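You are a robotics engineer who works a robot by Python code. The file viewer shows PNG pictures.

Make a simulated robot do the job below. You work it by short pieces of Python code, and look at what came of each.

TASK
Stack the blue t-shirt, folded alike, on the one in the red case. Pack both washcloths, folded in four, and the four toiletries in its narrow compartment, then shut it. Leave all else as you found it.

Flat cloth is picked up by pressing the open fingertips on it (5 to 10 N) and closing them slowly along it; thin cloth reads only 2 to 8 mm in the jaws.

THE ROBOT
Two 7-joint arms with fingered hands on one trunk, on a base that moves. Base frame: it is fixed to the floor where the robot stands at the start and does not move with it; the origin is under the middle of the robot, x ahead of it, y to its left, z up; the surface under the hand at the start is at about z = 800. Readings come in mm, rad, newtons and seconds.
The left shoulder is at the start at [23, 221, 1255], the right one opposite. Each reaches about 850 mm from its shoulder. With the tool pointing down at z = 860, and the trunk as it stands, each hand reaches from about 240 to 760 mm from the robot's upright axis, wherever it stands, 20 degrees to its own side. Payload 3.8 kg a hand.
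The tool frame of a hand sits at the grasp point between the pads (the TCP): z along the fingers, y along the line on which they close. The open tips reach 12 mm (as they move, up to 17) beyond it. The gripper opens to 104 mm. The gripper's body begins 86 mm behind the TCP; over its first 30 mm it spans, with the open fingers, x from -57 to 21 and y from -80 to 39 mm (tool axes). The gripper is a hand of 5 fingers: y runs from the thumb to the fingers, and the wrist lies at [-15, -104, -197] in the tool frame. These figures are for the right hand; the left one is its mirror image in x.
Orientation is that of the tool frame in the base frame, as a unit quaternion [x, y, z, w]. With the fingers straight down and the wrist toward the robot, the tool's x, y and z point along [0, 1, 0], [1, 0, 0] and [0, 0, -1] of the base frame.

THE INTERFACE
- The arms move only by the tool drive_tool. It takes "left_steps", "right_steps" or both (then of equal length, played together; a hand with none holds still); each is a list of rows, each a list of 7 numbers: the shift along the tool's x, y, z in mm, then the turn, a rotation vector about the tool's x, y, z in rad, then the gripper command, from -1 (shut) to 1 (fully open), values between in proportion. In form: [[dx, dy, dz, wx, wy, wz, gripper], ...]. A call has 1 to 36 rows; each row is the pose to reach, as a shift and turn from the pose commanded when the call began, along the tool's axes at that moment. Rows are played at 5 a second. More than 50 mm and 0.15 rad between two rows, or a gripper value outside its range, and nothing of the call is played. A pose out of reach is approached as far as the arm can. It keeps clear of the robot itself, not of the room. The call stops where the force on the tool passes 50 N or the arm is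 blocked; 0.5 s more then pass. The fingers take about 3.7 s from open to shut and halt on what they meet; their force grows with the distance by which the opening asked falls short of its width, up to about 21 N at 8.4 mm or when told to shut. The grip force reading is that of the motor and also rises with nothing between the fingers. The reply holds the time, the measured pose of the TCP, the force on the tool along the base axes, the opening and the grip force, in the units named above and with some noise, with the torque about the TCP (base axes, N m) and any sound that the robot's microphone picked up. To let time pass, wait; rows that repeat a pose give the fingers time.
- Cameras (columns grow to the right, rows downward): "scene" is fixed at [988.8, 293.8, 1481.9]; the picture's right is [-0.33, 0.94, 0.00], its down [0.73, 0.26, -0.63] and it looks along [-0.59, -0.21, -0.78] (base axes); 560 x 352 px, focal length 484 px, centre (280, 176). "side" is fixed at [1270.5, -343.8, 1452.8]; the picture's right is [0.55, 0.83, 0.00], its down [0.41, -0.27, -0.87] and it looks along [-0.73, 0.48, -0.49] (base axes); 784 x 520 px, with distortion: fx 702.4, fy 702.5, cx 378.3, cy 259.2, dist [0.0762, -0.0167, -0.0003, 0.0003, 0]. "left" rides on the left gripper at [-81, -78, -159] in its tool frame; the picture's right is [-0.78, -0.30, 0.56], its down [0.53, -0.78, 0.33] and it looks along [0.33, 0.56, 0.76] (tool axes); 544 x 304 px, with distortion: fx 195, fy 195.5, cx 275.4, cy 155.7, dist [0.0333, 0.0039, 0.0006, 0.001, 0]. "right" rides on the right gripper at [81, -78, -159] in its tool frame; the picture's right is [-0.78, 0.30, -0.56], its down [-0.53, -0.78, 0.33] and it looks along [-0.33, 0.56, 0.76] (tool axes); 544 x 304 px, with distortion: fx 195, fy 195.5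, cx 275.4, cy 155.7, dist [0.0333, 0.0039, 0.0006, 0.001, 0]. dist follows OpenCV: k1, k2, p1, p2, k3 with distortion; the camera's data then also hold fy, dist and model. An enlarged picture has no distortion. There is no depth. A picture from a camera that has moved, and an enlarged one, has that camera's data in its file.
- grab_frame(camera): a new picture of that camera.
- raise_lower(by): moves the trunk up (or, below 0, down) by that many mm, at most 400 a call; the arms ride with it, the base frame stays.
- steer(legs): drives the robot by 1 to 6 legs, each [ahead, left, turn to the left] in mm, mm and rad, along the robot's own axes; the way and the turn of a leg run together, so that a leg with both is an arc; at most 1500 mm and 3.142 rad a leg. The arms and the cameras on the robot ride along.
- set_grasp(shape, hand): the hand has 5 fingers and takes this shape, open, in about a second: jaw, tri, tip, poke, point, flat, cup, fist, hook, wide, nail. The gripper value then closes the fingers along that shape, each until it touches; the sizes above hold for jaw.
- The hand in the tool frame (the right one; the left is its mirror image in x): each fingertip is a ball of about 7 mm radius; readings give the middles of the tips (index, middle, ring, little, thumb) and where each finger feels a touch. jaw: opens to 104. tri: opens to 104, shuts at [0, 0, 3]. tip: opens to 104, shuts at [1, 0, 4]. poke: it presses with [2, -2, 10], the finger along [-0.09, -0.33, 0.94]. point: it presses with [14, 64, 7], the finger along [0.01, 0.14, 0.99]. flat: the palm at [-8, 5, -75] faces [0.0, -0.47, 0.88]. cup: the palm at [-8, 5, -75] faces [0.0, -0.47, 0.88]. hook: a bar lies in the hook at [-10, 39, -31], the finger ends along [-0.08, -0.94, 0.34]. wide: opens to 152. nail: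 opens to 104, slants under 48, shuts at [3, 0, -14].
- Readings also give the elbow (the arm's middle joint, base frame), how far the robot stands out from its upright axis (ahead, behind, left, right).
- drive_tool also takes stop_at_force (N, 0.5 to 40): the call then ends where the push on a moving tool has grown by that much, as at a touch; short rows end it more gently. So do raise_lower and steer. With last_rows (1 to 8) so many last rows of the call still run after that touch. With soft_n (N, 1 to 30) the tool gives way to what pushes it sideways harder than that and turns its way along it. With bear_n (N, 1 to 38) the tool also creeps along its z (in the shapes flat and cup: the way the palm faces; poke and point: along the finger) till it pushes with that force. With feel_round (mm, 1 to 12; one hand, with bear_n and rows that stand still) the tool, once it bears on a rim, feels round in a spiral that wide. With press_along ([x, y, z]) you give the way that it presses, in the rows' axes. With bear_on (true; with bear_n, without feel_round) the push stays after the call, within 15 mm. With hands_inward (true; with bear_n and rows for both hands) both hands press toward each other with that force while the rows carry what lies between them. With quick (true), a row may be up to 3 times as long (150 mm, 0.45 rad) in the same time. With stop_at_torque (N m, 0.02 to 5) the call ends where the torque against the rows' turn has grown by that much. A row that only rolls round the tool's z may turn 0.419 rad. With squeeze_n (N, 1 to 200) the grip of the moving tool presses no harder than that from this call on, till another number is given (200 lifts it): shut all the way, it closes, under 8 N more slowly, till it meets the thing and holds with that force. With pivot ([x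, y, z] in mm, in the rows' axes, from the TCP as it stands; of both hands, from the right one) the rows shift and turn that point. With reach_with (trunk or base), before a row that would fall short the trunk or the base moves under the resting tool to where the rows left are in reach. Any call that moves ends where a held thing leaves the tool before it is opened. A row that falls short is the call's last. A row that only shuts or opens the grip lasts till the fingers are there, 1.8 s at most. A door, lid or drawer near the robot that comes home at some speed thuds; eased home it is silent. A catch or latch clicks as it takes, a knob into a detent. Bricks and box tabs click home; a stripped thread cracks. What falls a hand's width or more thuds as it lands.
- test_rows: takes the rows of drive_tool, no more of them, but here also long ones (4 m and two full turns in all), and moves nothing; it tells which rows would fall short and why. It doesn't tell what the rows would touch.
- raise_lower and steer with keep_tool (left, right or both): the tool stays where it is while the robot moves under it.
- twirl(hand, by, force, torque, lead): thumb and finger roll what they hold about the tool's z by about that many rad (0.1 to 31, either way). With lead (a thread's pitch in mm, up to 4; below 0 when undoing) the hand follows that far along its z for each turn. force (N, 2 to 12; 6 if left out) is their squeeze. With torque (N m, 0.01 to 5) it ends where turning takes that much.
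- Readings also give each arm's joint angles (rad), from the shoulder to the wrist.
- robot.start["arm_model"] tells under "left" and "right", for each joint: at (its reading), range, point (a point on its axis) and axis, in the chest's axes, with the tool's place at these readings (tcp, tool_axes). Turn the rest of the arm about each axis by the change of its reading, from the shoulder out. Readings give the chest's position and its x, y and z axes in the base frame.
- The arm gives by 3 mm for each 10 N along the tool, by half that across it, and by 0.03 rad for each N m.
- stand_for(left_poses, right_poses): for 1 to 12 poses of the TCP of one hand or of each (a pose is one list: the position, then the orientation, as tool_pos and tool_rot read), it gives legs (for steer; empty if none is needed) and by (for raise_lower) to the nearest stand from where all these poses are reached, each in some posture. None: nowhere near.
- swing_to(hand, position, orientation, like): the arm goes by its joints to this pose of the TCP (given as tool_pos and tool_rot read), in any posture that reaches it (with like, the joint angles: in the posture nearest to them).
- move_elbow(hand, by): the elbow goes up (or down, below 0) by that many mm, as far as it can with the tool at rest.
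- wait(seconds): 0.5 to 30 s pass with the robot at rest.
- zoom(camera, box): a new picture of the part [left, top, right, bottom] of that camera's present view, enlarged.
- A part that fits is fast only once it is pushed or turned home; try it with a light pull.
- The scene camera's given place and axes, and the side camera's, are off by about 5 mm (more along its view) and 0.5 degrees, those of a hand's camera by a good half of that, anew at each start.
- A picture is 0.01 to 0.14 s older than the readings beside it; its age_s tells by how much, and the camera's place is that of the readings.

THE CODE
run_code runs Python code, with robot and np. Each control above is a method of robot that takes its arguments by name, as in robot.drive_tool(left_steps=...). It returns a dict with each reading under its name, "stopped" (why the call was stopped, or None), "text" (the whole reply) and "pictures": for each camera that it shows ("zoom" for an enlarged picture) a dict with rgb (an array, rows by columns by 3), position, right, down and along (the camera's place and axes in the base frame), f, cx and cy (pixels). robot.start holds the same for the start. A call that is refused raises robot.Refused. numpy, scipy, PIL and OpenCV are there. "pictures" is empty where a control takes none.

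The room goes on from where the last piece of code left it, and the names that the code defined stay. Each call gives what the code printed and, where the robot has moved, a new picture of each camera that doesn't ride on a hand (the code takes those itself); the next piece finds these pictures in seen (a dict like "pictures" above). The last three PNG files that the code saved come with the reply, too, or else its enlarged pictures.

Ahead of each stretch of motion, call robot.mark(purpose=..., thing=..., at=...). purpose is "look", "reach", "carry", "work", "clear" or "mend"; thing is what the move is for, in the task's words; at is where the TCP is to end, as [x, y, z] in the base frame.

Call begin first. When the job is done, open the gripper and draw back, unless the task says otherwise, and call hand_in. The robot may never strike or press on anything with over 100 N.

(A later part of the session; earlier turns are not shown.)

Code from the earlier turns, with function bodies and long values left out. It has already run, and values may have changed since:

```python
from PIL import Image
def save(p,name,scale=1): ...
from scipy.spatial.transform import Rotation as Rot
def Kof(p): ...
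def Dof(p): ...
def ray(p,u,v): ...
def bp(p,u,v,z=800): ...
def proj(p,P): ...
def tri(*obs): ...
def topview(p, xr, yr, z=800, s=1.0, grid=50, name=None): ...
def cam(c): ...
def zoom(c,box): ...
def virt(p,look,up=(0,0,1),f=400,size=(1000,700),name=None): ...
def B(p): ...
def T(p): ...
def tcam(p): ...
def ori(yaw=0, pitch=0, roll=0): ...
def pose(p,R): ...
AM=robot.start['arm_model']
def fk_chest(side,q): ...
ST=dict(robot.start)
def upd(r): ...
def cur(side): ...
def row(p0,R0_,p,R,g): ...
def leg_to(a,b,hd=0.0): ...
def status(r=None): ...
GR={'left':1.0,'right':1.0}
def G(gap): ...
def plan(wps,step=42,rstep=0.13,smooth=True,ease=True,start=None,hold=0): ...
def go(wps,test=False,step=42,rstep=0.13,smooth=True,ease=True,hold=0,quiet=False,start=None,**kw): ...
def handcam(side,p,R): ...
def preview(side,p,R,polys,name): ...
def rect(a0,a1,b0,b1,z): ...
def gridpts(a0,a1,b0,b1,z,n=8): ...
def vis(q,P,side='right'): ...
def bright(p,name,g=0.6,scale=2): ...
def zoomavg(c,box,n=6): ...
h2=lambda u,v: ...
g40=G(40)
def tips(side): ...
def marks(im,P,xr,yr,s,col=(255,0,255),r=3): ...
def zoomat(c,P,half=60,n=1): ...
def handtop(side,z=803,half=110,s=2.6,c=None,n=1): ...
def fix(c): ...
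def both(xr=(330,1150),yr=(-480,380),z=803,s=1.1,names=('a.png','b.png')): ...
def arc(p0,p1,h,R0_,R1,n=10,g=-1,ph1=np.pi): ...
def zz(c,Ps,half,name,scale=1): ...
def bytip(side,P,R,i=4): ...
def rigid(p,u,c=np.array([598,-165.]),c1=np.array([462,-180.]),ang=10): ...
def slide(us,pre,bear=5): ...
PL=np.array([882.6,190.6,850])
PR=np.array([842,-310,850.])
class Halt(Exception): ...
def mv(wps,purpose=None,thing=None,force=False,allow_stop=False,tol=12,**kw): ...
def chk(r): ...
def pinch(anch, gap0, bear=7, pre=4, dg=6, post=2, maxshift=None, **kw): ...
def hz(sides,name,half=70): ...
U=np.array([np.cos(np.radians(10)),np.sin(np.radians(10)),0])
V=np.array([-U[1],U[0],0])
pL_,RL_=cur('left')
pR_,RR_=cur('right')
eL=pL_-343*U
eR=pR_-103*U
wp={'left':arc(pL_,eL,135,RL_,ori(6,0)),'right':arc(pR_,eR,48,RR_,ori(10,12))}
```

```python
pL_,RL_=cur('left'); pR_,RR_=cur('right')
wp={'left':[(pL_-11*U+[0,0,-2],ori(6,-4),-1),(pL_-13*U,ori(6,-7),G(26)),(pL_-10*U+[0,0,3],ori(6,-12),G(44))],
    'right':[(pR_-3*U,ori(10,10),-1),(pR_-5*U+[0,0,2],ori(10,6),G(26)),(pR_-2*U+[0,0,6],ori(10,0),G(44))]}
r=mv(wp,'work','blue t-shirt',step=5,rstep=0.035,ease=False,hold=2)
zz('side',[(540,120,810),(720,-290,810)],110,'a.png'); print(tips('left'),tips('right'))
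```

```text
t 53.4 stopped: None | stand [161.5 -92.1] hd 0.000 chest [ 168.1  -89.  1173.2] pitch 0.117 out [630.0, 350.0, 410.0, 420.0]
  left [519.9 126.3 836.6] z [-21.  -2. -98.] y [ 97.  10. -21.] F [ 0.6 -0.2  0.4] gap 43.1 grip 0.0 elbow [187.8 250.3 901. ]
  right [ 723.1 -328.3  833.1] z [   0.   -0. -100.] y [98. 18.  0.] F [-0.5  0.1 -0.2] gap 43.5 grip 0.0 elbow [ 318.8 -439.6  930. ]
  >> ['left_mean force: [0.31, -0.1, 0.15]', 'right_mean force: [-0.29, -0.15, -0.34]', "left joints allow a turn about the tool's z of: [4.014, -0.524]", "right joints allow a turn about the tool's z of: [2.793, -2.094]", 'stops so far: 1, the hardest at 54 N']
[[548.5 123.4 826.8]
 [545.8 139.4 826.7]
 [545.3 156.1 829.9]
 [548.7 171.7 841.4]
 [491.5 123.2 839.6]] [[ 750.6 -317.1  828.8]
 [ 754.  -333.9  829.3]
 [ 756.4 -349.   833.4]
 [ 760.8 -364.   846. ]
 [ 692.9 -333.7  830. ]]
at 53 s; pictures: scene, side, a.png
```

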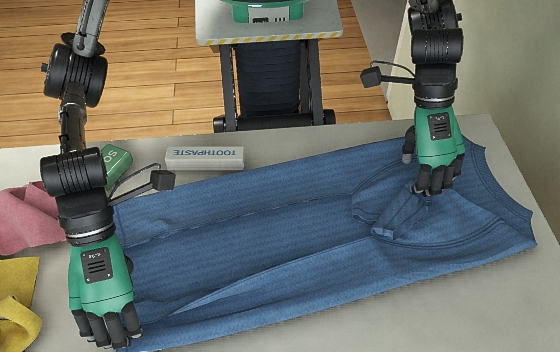

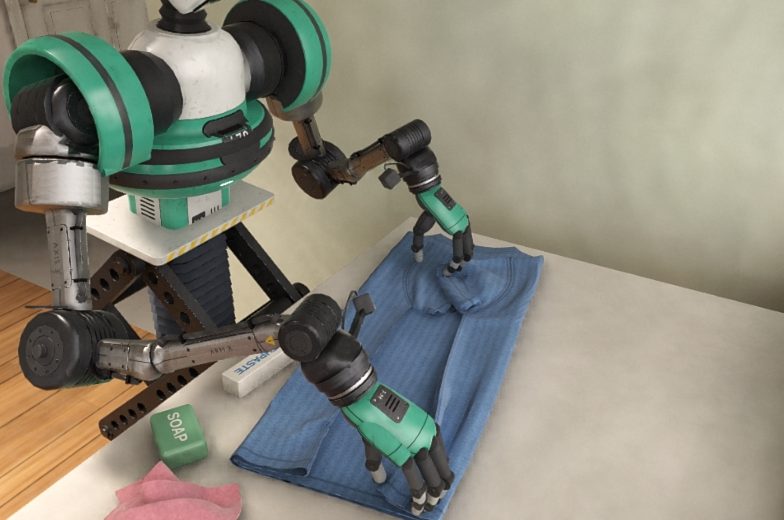

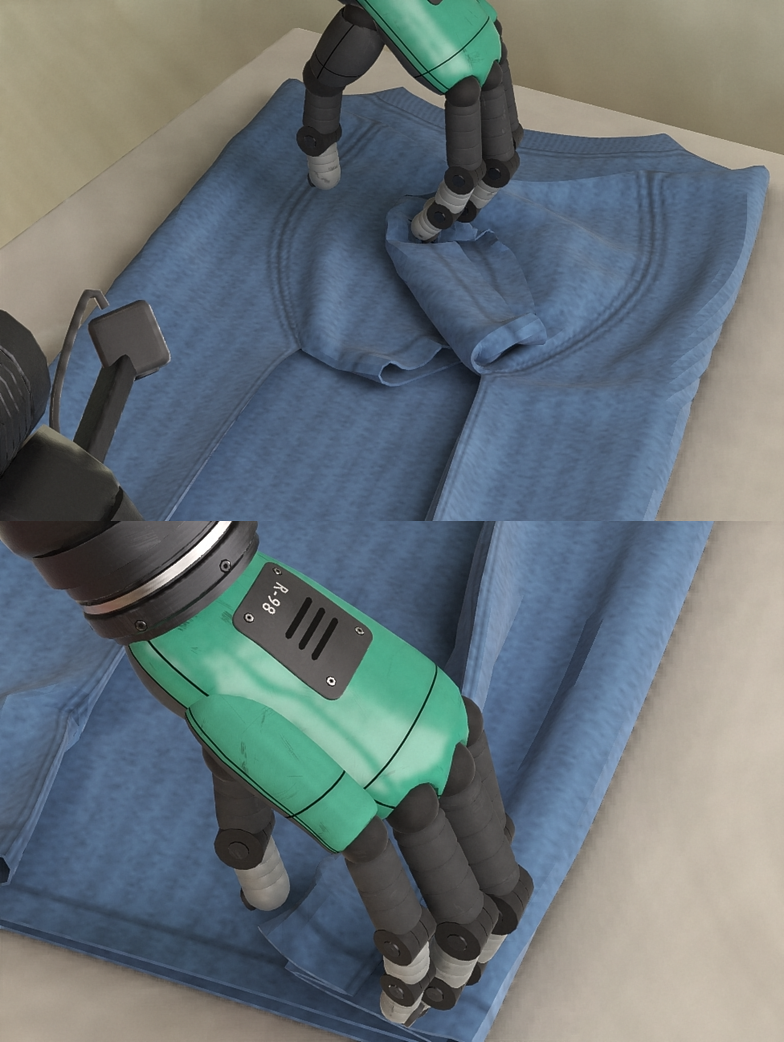

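```python
Ra=ori(28,-15); Rb=ori(10,-10)
f=lambda s,P,R:(bytip(s,P,R,1),R,None)
wp={'left':[f('left',(575,150,838),ori(15,-14)),f('left',(612,150,826),Ra),f('left',(603,138,817),Ra),f('left',(560,100,817),Ra),f('left',(505,55,822),Ra)],
    'right':[f('right',(754,-334,828),ori(10,-4)),f('right',(754,-334,824),Rb),f('right',(748,-335,821),Rb),f('right',(712,-341,820),Rb),f('right',(668,-349,824),Rb)]}
r=mv(wp,'work','blue t-shirt',step=15,rstep=0.1)
sc1,sd1=both(xr=(330,900),s=1.3); zz('side',[(540,100,810),(720,-290,810)],110,'c.png')
```

```text
t 57.2 stopped: None | stand [161.6 -92.2] hd 0.000 chest [ 168.2  -88.9 1173.2] pitch 0.118 out [550.0, 350.0, 340.0, 450.0]
  left [486.3  33.2 832.6] z [-23. -12. -97.] y [ 85.  45. -26.] F [ 0.7  0.  -0.4] gap 43.7 grip 0.0 elbow [204.7 185.  880.2]
  right [ 638.3 -342.6  833.4] z [-17.  -3. -98.] y [ 97.  17. -18.] F [-0.3 -0.4  0.5] gap 43.9 grip 0.1 elbow [ 280.9 -464.1  930. ]
  >> ["left joints allow a turn about the tool's z of: [4.712, 0.0]", "right joints allow a turn about the tool's z of: [1.745, -3.316]", 'stops so far: 1, the hardest at 54 N']
at 57 s; pictures: scene, side, a.png, b.png, c.png
```

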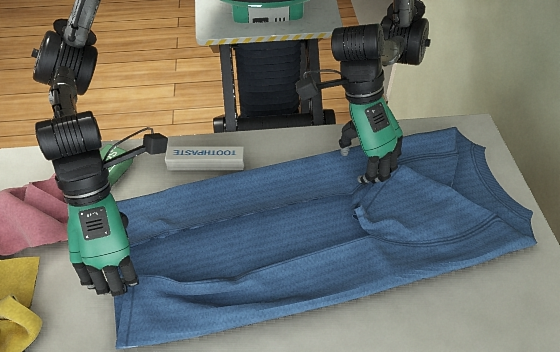

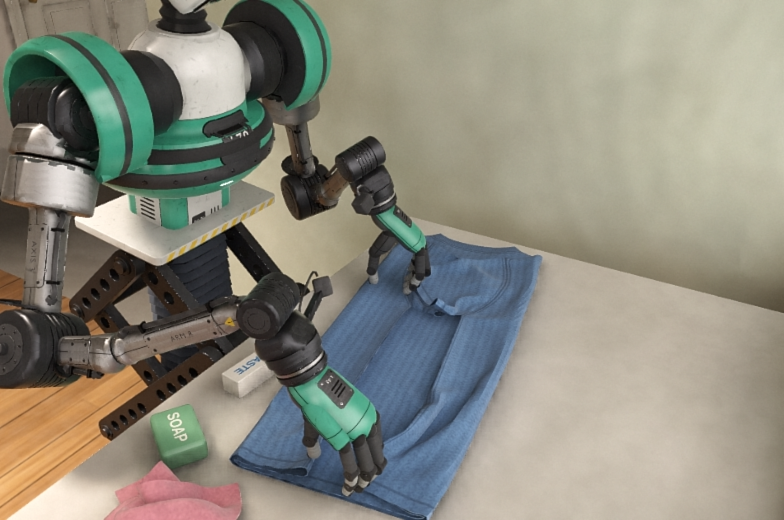

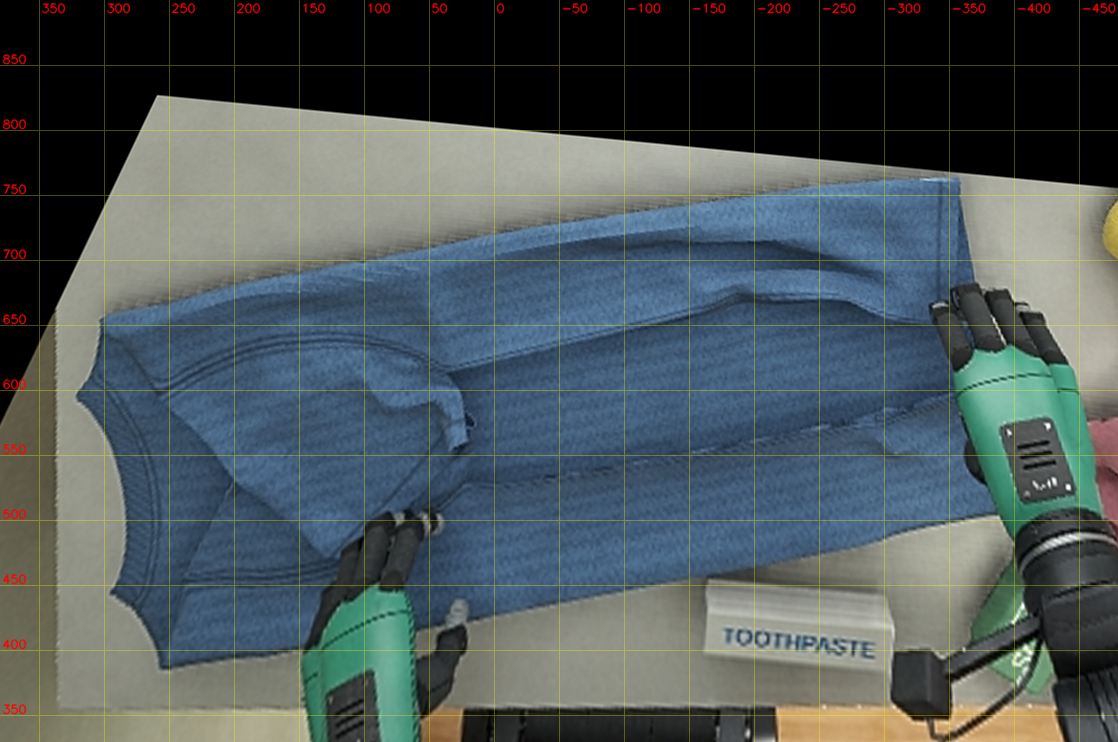

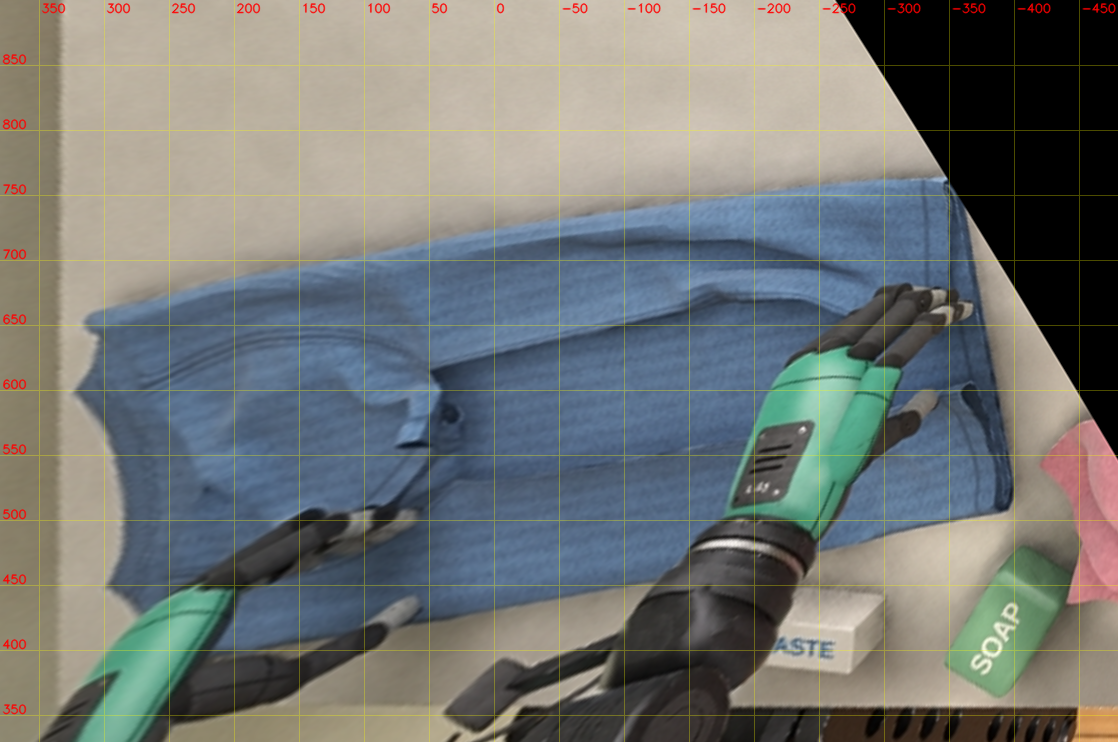

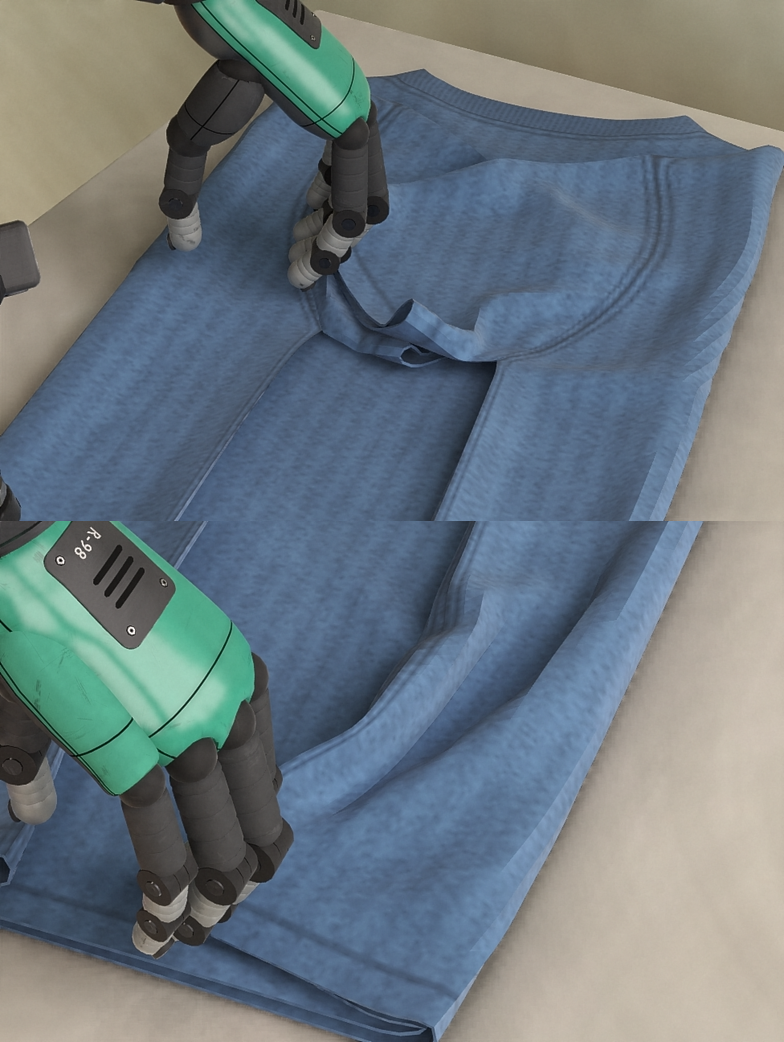

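```python
from scipy.optimize import least_squares
def chest(a,b,hd,dz=0):
    k=-dz/82.; cx=-13.6+20*k; cz=1256+dz; pit=0.046+0.071*k
    Rz=Rot.from_euler('z',hd,degrees=True).as_matrix()
    return np.array([a,b,0])+Rz@np.array([cx,0,cz]), Rz@Rot.from_euler('y',pit).as_matrix()
def _rot(ax,t):
    K=np.array([[0,-ax[2],ax[1]],[ax[2],0,-ax[0]],[-ax[1],ax[0],0]]); return np.eye(3)+np.sin(t)*K+(1-np.cos(t))*K@K
AMn={s:dict(p=np.array(AM[s]['point']),ax=np.array(AM[s]['axis'])/np.linalg.norm(AM[s]['axis'],axis=1)[:,None],at=np.array(AM[s]['at']),tcp=np.array(AM[s]['tcp']),R=np.array(AM[s]['tool_axes']).T,rg=np.array(AM[s]['range'])) for s in ('left','right')}
def fk(side,q):
    m=AMn[side]; Rm=np.eye(3); t=np.zeros(3); pts=np.zeros((7,3)); axs=np.zeros((7,3))
    for i in range(7):
        pts[i]=Rm@m['p'][i]+t; axs[i]=Rm@m['ax'][i]; Ri=_rot(m['ax'][i],q[i]-m['at'][i])
        t=Rm@(m['p'][i]-Ri@m['p'][i])+t; Rm=Rm@Ri
    return Rm@m['tcp']+t,Rm@m['R'],pts,axs
def ik(side,p,R,ch,q0=None,it=80):
    c,C=ch; pc=C.T@(np.asarray(p,float)-c); Rc=C.T@R; rg=AMn[side]['rg']
    q=np.array([0.3,0.35,0,1.6,0,-1.0,0] if q0 is None else q0,float)
    for _ in range(it):
        x,Rm,pts,axs=fk(side,q); e=np.r_[(pc-x)/300,Rot.from_matrix(Rc@Rm.T).as_rotvec()]
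        if np.linalg.norm(e)<1e-3: break
        J=np.vstack([np.cross(axs,x-pts).T/300,axs.T])
        dq=J.T@np.linalg.solve(J@J.T+1e-3*np.eye(6),e)
        lim=((q<=rg[:,0]+.031)&(dq<0))|((q>=rg[:,1]-.031)&(dq>0))
        if lim.any():
            J[:,lim]=0; dq=J.T@np.linalg.solve(J@J.T+1e-3*np.eye(6),e)
        q=np.clip(q+dq*min(1,0.3/max(1e-9,np.abs(dq).max())),rg[:,0]+.03,rg[:,1]-.03)
    return q,np.linalg.norm(e)*300,pts@C.T+c
def show(side,p,R,st,q0=None):
    q,e,pts=ik(side,p,R,chest(*st),q0)
    print(side,'err %.0f'%e,'q',np.round(np.degrees(q)),'elbow',np.round(pts[3]),'wrist',np.round(pts[5]),'d %.0f'%np.linalg.norm(pts[5]-pts[1])); return q
def uv(u,v,z): return u*U+v*V+[0,0,z]
print('start')
for st in [(115,20,0,0),(115,40,0,0),(115,20,10,0),(130,-30,15,0)]:
    print(st); show('left',uv(680,150,812),ori(-65),st); show('right',uv(448,153,817),ori(80),st)
print('end')
for st in [(115,-200,-20,0),(115,-300,-10,0),(115,-350,0,0),(115,-200,-35,0)]:
    print(st); show('left',uv(680,-430,830),ori(-65),st); show('right',uv(448,-430,830),ori(80),st)
    show('left',uv(680,-450,815),ori(-80),st); show('right',uv(448,-450,820),ori(-60),st)
```

```text
start
(115, 20, 0, 0)
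left err 0 q [ 30.  30. -19.  68.  68. -72. -66.] elbow [ 285.  377. 1037.] wrist [ 613.  367. 1009.] d 546
right err 0 q [ 14.  -8. -52.  89.  21. -68. -28.] elbow [ 215. -139.  977.] wrist [ 411.  123. 1014.] d 485
(115, 40, 0, 0)
left err 0 q [ 30.  28. -20.  70.  66. -71. -64.] elbow [ 285.  390. 1034.] wrist [ 613.  367. 1009.] d 542
right err 0 q [ 13.  -5. -51.  92.  22. -69. -29.] elbow [ 210. -134.  973.] wrist [ 411.  123. 1014.] d 472
(115, 20, 10, 0)
left err 0 q [ 42.  18. -27.  54.  65. -72. -72.] elbow [ 287.  352. 1054.] wrist [ 613.  367. 1009.] d 580
right err 0 q [ 11.  -2. -47.  96.  19. -69. -24.] elbow [ 234. -151.  969.] wrist [ 411.  123. 1014.] d 460
(130, -30, 15, 0)
left err 0 q [ 48.  16. -29.  44.  67. -74. -80.] elbow [ 295.  310. 1072.] wrist [ 613.  367. 1009.] d 597
right err 0 q [ 11.  -7. -47.  91.  13. -67. -19.] elbow [ 260. -167.  973.] wrist [ 411.  123. 1014.] d 476
end
(115, -200, -20, 0)
left err 0 q [ 44.   8. -21.  52.  43. -60. -40.] elbow [ 427.  -45. 1056.] wrist [ 714. -204. 1027.] d 584
right err 0 q [ 32.  16. -41.  83.  63. -80. -65.] elbow [ 193. -529. 1016.] wrist [ 513. -451. 1027.] d 504
left err 0 q [ 61.   2. -23.  19.  57. -57. -69.] elbow [ 461.  -94. 1122.] wrist [ 744. -220. 1012.] d 621
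right err 0 q [  2. -21. -26.  91. -53. -83.  63.] elbow [ 128. -315.  987.] wrist [ 454. -282. 1017.] d 476
(115, -300, -10, 0)
left err 0 q [ 47.   8. -24.  47.  50. -62. -51.] elbow [ 405.  -97. 1067.] wrist [ 714. -204. 1027.] d 593
right err 0 q [ 25.  15. -40.  92.  54. -76. -52.] elbow [ 221. -600.  997.] wrist [ 513. -451. 1027.] d 474
left err 8 q [ 62.   1. -30.  18.  64. -61. -77.] elbow [ 446. -160. 1157.] wrist [ 737. -221. 1014.] d 622
right err 0 q [  3. -21. -32.  88. -54. -93.  77.] elbow [ 151. -409.  988.] wrist [ 454. -282. 1017.] d 487
(115, -350, 0, 0)
left err 0 q [ 61.  -2. -26.  21.  55. -59. -67.] elbow [ 403. -153. 1124.] wrist [ 714. -204. 1027.] d 621
right err 0 q [ 19.  17. -36.  98.  49. -74. -44.] elbow [ 245. -639.  988.] wrist [ 513. -451. 1027.] d 451
left err 38 q [ 61.  -3. -34.  21.  64. -65. -79.] elbow [ 413. -185. 1159.] wrist [ 708. -225. 1017.] d 622
right err 0 q [  4. -21. -30.  88. -55. -98.  84.] elbow [ 173. -451.  988.] wrist [ 454. -282. 1017.] d 487
(115, -200, -35, 0)
left err 0 q [ 27.  24.  -9.  74.  44. -64. -32.] elbow [ 441.  -21. 1021.] wrist [ 714. -204. 1027.] d 532
right err 0 q [ 41.  -0. -50.  65.  63. -81. -73.] elbow [ 186. -489. 1039.] wrist [ 513. -451. 1027.] d 555
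left err 0 q [ 36.  23. -15.  59.  56. -64. -52.] elbow [ 468.  -44. 1044.] wrist [ 744. -220. 1012.] d 570
right err 0 q [ 11. -21. -40.  79. -45. -84.  66.] elbow [ 129. -329.  995.] wrist [ 454. -282. 1017.] d 516
at 57 s; pictures: none, as the robot has not moved
```

```python
def tst(wps,**kw):
    rows,ab=plan(wps,**kw); r=robot.test_rows(**rows); print(len(list(rows.values())[0]),'rows;','\n'.join(l for l in r['text'].split('\n') if 'fingertips' not in l))
for yw in (80,60):
    tst({'left':[((530,80,880),ori(10),None),(uv(680,150,850),ori(-65),None)],'right':[((600,-250,880),ori(25),None),((470,0,880),ori(60),None),(uv(448,153,850),ori(yw),None)][1:]})
for st in [(140,-10,10,-40),(130,-10,10,0),(135,0,5,-40)]:
    print(st); show('left',uv(680,150,812),ori(-65),st); show('right',uv(448,153,817),ori(80),st)
    show('left',uv(680,-200,1020),ori(-65),st); show('right',uv(448,-200,1020),ori(70),st)
st=(115,-220,-35,0); print(st); show('left',uv(680,-200,1020),ori(-65),st); show('right',uv(448,-200,1020),ori(70),st)
show('left',uv(680,-500,825),ori(-70,10),st); show('right',uv(448,-500,830),ori(70,-10),st)
```

```text
21 rows; left hand would fall short: row 8, 9, 10, 11 (row 8: joint 4 at its end (1 is at the shoulder); short by 10.0 mm and 0.052 rad; another posture of the arm reaches the last pose; with reach_with the robot looks for a place from which the rows are in reach)
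21 rows; left hand would fall short: row 8, 9, 10, 11 (row 8: joint 4 at its end (1 is at the shoulder); short by 10.0 mm and 0.052 rad; another posture of the arm reaches the last pose; with reach_with the robot looks for a place from which the rows are in reach)
(140, -10, 10, -40)
left err 0 q [ 38.  26. -23.  71.  67. -79. -65.] elbow [ 284.  358. 1004.] wrist [ 613.  367. 1009.] d 540
right err 0 q [ 12.  -7. -51. 100.  13. -75. -18.] elbow [ 258. -156.  930.] wrist [ 411.  123. 1014.] d 444
left err 0 q [ 64. -17. -29.  59.  40. -86. -32.] elbow [ 400.  159. 1095.] wrist [ 674.   22. 1217.] d 570
right err 15 q [  14.   24.    6.  142.   66. -113.  -17.] elbow [ 305. -329.  955.] wrist [ 472. -223. 1218.] d 259
(130, -10, 10, 0)
left err 0 q [ 40.  22. -26.  57.  67. -74. -73.] elbow [ 288.  339. 1052.] wrist [ 613.  367. 1009.] d 574
right err 0 q [ 11.  -6. -49.  92.  15. -68. -21.] elbow [ 246. -159.  973.] wrist [ 411.  123. 1014.] d 474
left err 0 q [ 63. -18. -30.  49.  41. -79. -38.] elbow [ 382.  154. 1141.] wrist [ 674.   22. 1217.] d 589
right err 0 q [  2.  34.   4. 141.  64. -98. -20.] elbow [ 250. -379. 1012.] wrist [ 454. -222. 1217.] d 263
(135, 0, 5, -40)
left err 0 q [ 32.  30. -19.  76.  68. -78. -63.] elbow [284. 374. 999.] wrist [ 613.  367. 1009.] d 525
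right err 0 q [ 13.  -8. -53.  98.  15. -75. -21.] elbow [ 244. -149.  933.] wrist [ 411.  123. 1014.] d 452
left err 0 q [ 62. -13. -28.  63.  39. -87. -30.] elbow [ 409.  166. 1084.] wrist [ 674.   22. 1217.] d 560
right err 0 q [  16.   32.   -0.  141.   69. -105.  -16.] elbow [ 281. -364.  976.] wrist [ 454. -222. 1217.] d 264
(115, -220, -35, 0)
left err 0 q [ -0.  45.  33. 107.  71. -92. -34.] elbow [ 401.  117. 1060.] wrist [ 674.   22. 1217.] d 419
right err 0 q [ 44. -21. -62.  88.  47. -88. -22.] elbow [ 234. -414. 1065.] wrist [ 454. -223. 1217.] d 486
left err 0 q [ 31.  22. -13.  64.  56. -53. -45.] elbow [ 451.  -58. 1029.] wrist [ 724. -240. 1001.] d 558
right err 0 q [ 42.  -1. -47.  65.  52. -82. -64.] elbow [ 190. -511. 1043.] wrist [ 519. -484. 1042.] d 556
at 57 s; pictures: scene, side
```

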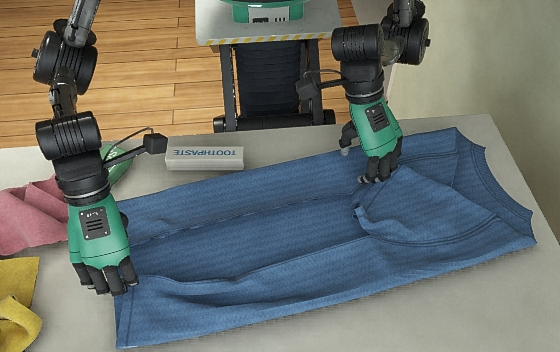

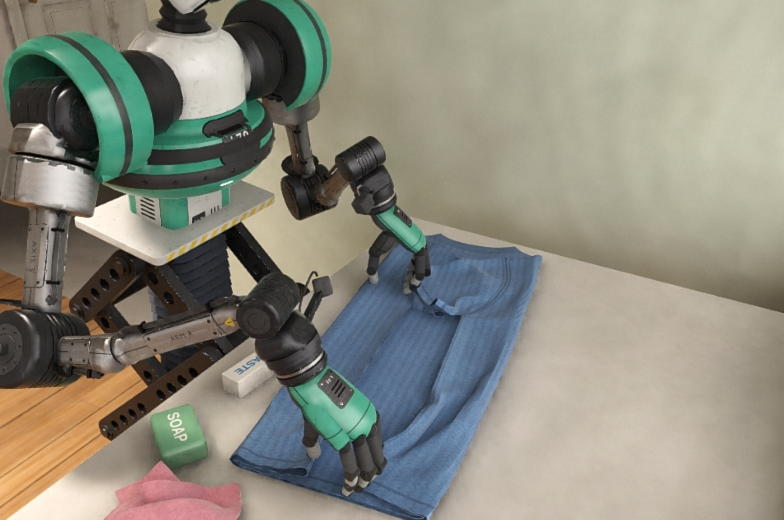

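```python
Rb=ori(10,-10)
PLc=uv(680,150,850); PRc=uv(448,153,850)
wp={'left':[((530,55,865),ori(20,-8),None),((600,120,880),ori(0,0),None),((622,160,878),ori(-15),None),((645,225,868),ori(-42),None),(PLc,ori(-65),g40)],
    'right':[f('right',(700,-300,850),Rb),f('right',(742,-228,836),Rb),f('right',(732,-218,820),Rb),f('right',(690,-224,819),Rb),f('right',(645,-230,826),Rb)]}
tst(wp,step=22)
r=mv(wp,'work','blue t-shirt',step=22)
wp={'right':[((570,-170,865),ori(25,-4),None),((470,60,875),ori(65),g40),(PRc,ori(80),g40)]}
r=mv(wp,'reach','blue t-shirt',step=44)
Image.fromarray(np.hstack([handtop('left',z=808),handtop('right',z=808)])).save('a.png')
```

```text
18 rows; every row is in reach
t 61.1 stopped: None | stand [161.6 -92.2] hd 0.000 chest [ 168.1  -88.7 1173.7] pitch 0.117 out [550.0, 350.0, 510.0, 400.0]
  left [643.1 266.4 850.2] z [   0.   -0. -100.] y [ 42. -91.   0.] F [-2.2 -0.4  1.2] gap 40.9 grip 0.0 elbow [292.4 336.  976.1]
  right [ 616.2 -223.8  834.3] z [-17.  -3. -99.] y [ 97.  16. -17.] F [ 0.2 -0.7  0. ] gap 43.9 grip 0.1 elbow [ 299.6 -416.6  911.9]
  >> ["left joints allow a turn about the tool's z of: [2.269, -4.887]", "right joints allow a turn about the tool's z of: [1.047, -3.665]", 'stops so far: 1, the hardest at 54 N']
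t 64.4 stopped: None | stand [161.6 -92.2] hd 0.000 chest [ 167.9  -88.9 1174.6] pitch 0.116 out [550.0, 350.0, 510.0, 330.0]
  left [643.3 266.4 850.5] z [   0.    0. -100.] y [ 42. -91.  -0.] F [-2.3 -0.8  1.4] gap 40.9 grip 0.0 elbow [291.9 335.5 977.1]
  right [411.9 227.1 848.3] z [   0.   -1. -100.] y [17. 99. -0.] F [ 0.4 -0.8  0.5] gap 40.7 grip 0.0 elbow [ 419.8 -202.2  998.1]
  >> ["right joints allow a turn about the tool's z of: [0.349, -0.873]", 'stops so far: 1, the hardest at 54 N']
at 64 s; pictures: scene, side, a.png
```

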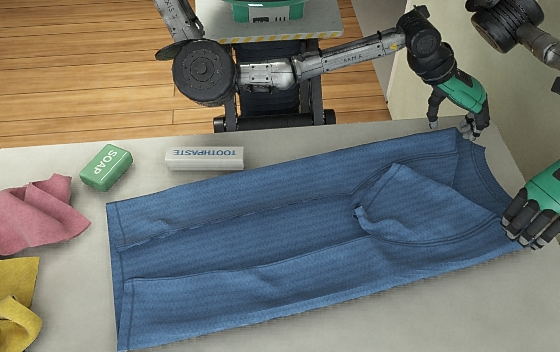

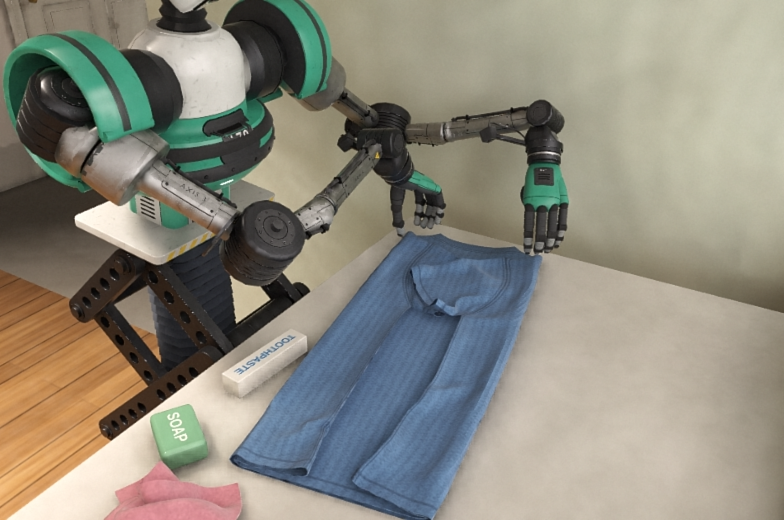

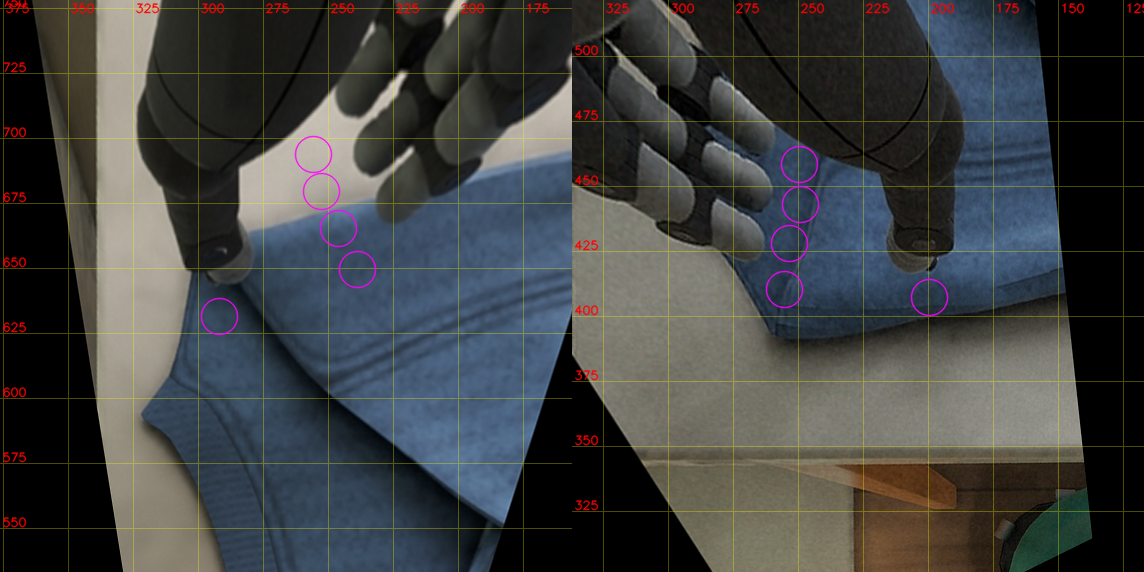

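```python
def pinch(shift,gap0,bear=7,pre=3,dg=6,post=2,**kw):
    # shift: side -> total shift along the tool's y while closing (mm); <0 keeps the thumb in place, >0 the fingers
    gaps=[gap0]*pre+list(np.arange(gap0-dg,3,-dg))+[0]*post
    rows={s+'_steps':[[0,float(k*min(1,(gap0-g)/(gap0-4))),0,0,0,0,G(g)] for g in gaps] for s,k in shift.items()}
    r=upd(robot.drive_tool(**rows,bear_n=bear,**kw))
    for s in shift: GR[s]=-1.0
    status(); print('  >>',[l for l in r['text'].split('\n') if 'touch' in l or 'mean' in l or 'sound' in l or 'stopped' in l]); return r
r=mv({'right':[((421,229,822),ori(90),g40)],'left':[((640,266,818),ori(-75),g40)]},'reach','blue t-shirt',step=14,rstep=0.08)
robot.mark(purpose='work',thing='blue t-shirt',at=list(B((421,212,818))))
r=pinch({'left':10,'right':-18},40)
hz(['left','right'],'a.png'); topview(fix('scene'),(330,900),(-480,380),z=806,s=1.3,name='b.png');
```

```text
t 65.7 stopped: None | stand [161.6 -92.2] hd 0.000 chest [ 168.   -88.9 1174. ] pitch 0.117 out [540.0, 350.0, 510.0, 330.0]
  left [639.9 265.8 818.1] z [  -0.   -0. -100.] y [ 26. -97.   0.] F [-2.1 -0.3  1.8] gap 40.9 grip 0.1 elbow [303.9 329.8 975.2]
  right [421.5 229.1 821.4] z [  -0.    0. -100.] y [ -0. 100.   0.] F [ 0.2 -1.   0.7] gap 40.7 grip 0.1 elbow [ 428.9 -204.2 1007.9]
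  >> ["left joints allow a turn about the tool's z of: [1.92, -1.92]", "right joints allow a turn about the tool's z of: [0.698, -0.524]", 'stops so far: 1, the hardest at 54 N']
t 68.9 stopped: None | stand [161.5 -92.1] hd 0.000 chest [ 167.3  -89.3 1173.9] pitch 0.116 out [550.0, 350.0, 500.0, 330.0]
  left [643.  255.7 813.2] z [  -0.   -0. -100.] y [ 26. -96.   0.] F [-3.  -1.6  7. ] gap 0.0 grip 21.3 elbow [305.3 326.  971.9]
  right [420.8 212.4 817.9] z [  -0.    1. -100.] y [ -0. 100.   1.] F [1.3 1.1 6.8] gap 10.4 grip 20.9 elbow [ 432.6 -222.4 1001.9]
  >> ['left_mean force: [-1.97, -2.5, 6.8]', 'right_mean force: [0.45, 1.41, 7.0]']
at 70 s; pictures: scene, side, a.png, b.png
```

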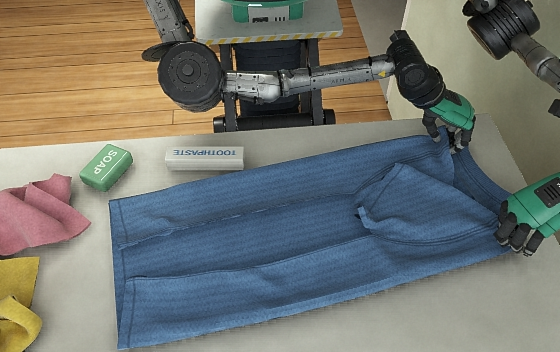

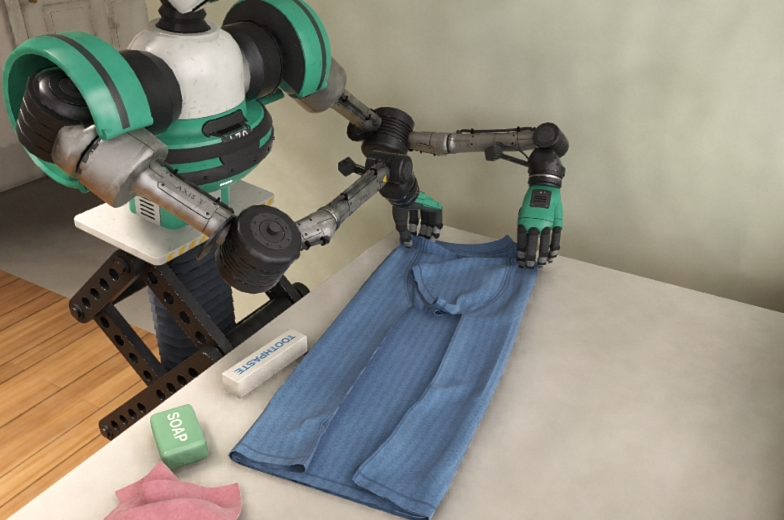

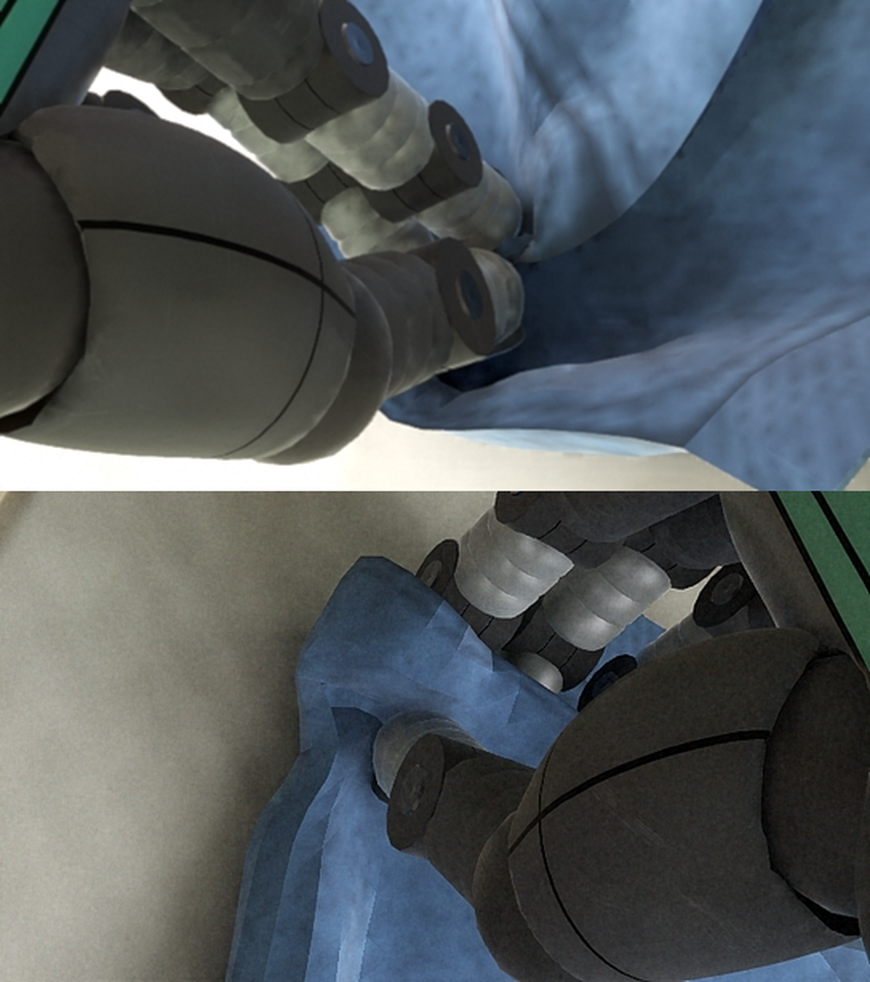

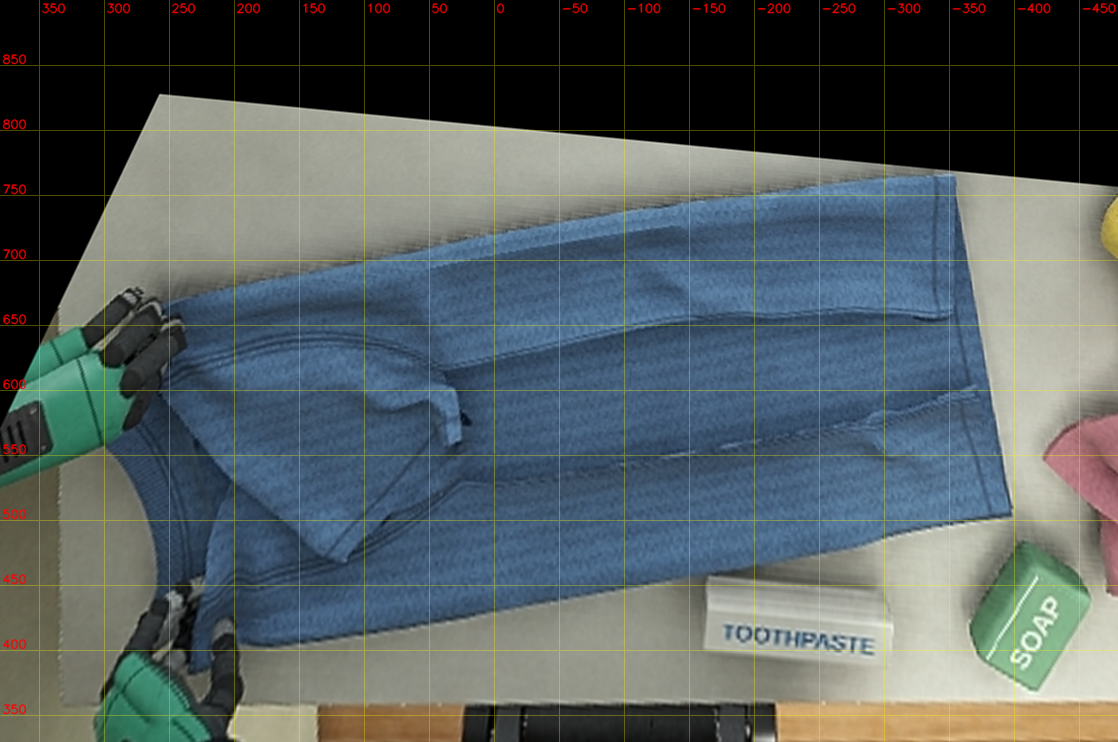

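```python
print(ST['left_fingertips'],ST['right_fingertips'])
zz('side',[(640,255,810)],45,'a.png',1.3); zz('scene',[(630,255,810)],47,'b.png',1.6)
z=zoomat('left',cur('left')[0]+[0,0,-5],half=46,n=2); bright(z,'c.png',0.8)
```

```text
[[-5.7, 3.4, 4.5], [10.1, 5.6, 4.2], [27.2, -1.6, 0.5], [42.0, 2.4, -12.0], [-0.3, -8.2, 3.1]] [[7.7, 12.2, 4.3], [-10.5, 13.1, 3.8], [-26.7, 8.4, 1.4], [-42.2, 9.4, -11.5], [2.4, -2.4, -0.8]]
at 74 s; pictures: a.png, b.png, c.png
```

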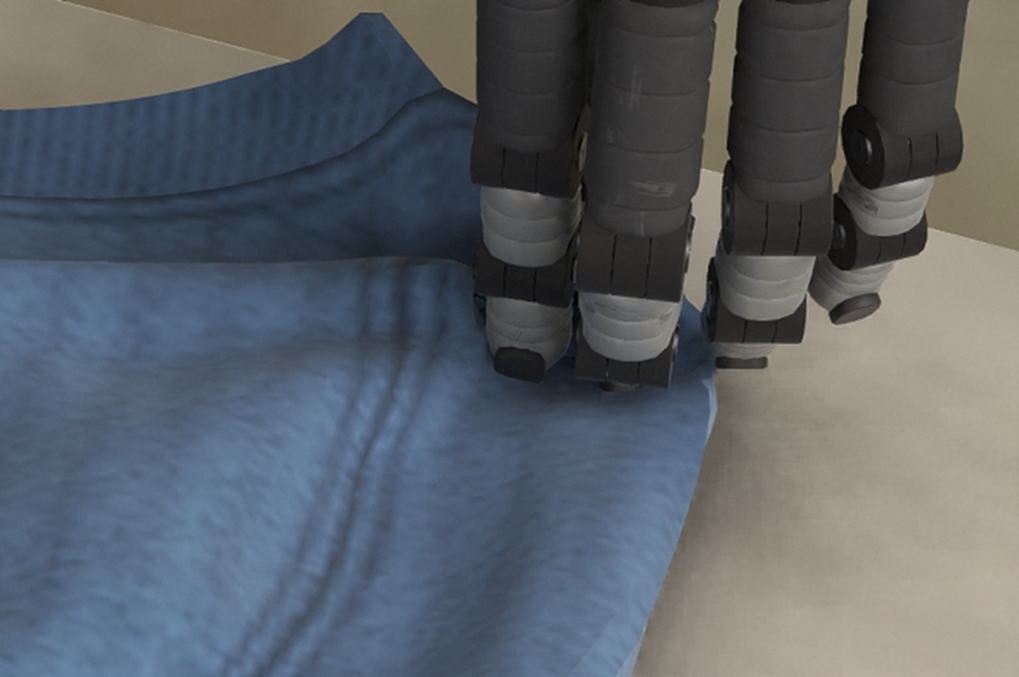

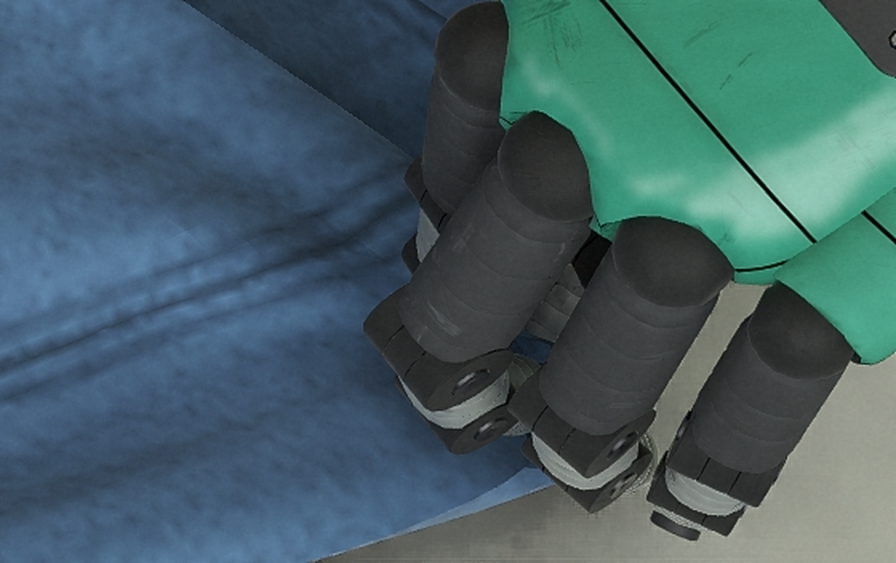

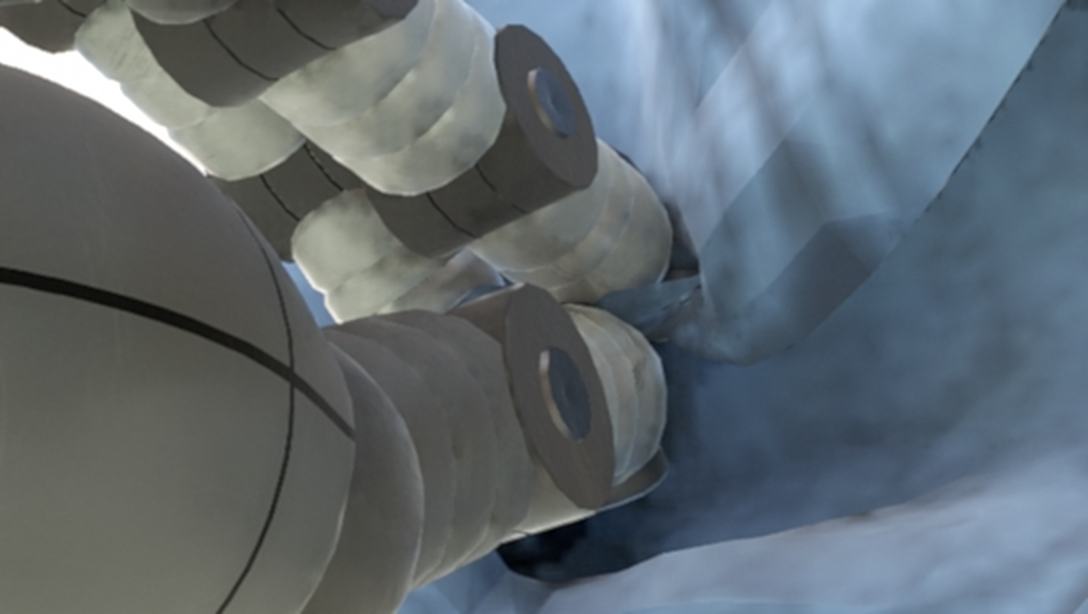

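```python
status()
robot.mark(purpose='mend',thing='blue t-shirt',at=list(B((640,266,840))))
gaps=[10,16,22,28,34,40,44,44]
rows=[[0,-11*min(1,g/44),0,0,0,0,G(g)] for g in gaps]
r=chk(robot.drive_tool(left_steps=rows)); GR['left']=G(44)
p,R=cur('left')
r=mv({'left':[(p+[0,0,28],None,G(44))]},'mend','blue t-shirt',step=14)
Image.fromarray(handtop('left',z=808,half=90,s=4,n=2)).save('a.png'); zz('side',[(640,255,810)],60,'b.png',1.3)
```

```text
t 68.9 stopped: None | stand [161.5 -92.1] hd 0.000 chest [ 167.3  -89.3 1173.9] pitch 0.116 out [550.0, 350.0, 500.0, 330.0]
  left [643.  255.7 813.2] z [  -0.   -0. -100.] y [ 26. -96.   0.] F [-3.  -1.6  7. ] gap 0.0 grip 21.3 elbow [305.3 326.  971.9]
  right [420.8 212.4 817.9] z [  -0.    1. -100.] y [ -0. 100.   1.] F [1.3 1.1 6.8] gap 10.4 grip 20.9 elbow [ 432.6 -222.4 1001.9]
t 76.3 stopped: None | stand [161.5 -92.1] hd 0.000 chest [ 167.5  -89.1 1173.9] pitch 0.117 out [540.0, 350.0, 510.0, 330.0]
  left [639.6 265.9 812.1] z [  -0.   -1. -100.] y [ 26. -97.   0.] F [-2.8 -1.7  5.3] gap 49.2 grip 0.0 elbow [303.3 329.1 974. ]
  right [421.  212.5 818.2] z [  -0.    1. -100.] y [ -0. 100.   1.] F [1.  0.9 8.5] gap 8.0 grip 21.0 elbow [ 432.6 -222.4 1001.9]
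t 77.6 stopped: None | stand [161.6 -92.2] hd 0.000 chest [ 167.7  -89.  1173.9] pitch 0.117 out [540.0, 350.0, 510.0, 330.0]
  left [639.8 266.3 838.7] z [  -0.   -0. -100.] y [ 26. -97.   0.] F [-2.3 -0.7  1.4] gap 42.0 grip 0.0 elbow [305.3 333.6 980. ]
  right [421.  212.6 818.2] z [  -0.    1. -100.] y [ -0. 100.   1.] F [0.8 0.7 9.1] gap 6.7 grip 21.0 elbow [ 432.6 -222.4 1001.9]
  >> ["left joints allow a turn about the tool's z of: [2.094, -2.269]", 'stops so far: 1, the hardest at 54 N']
at 78 s; pictures: scene, side, a.png, b.png
```

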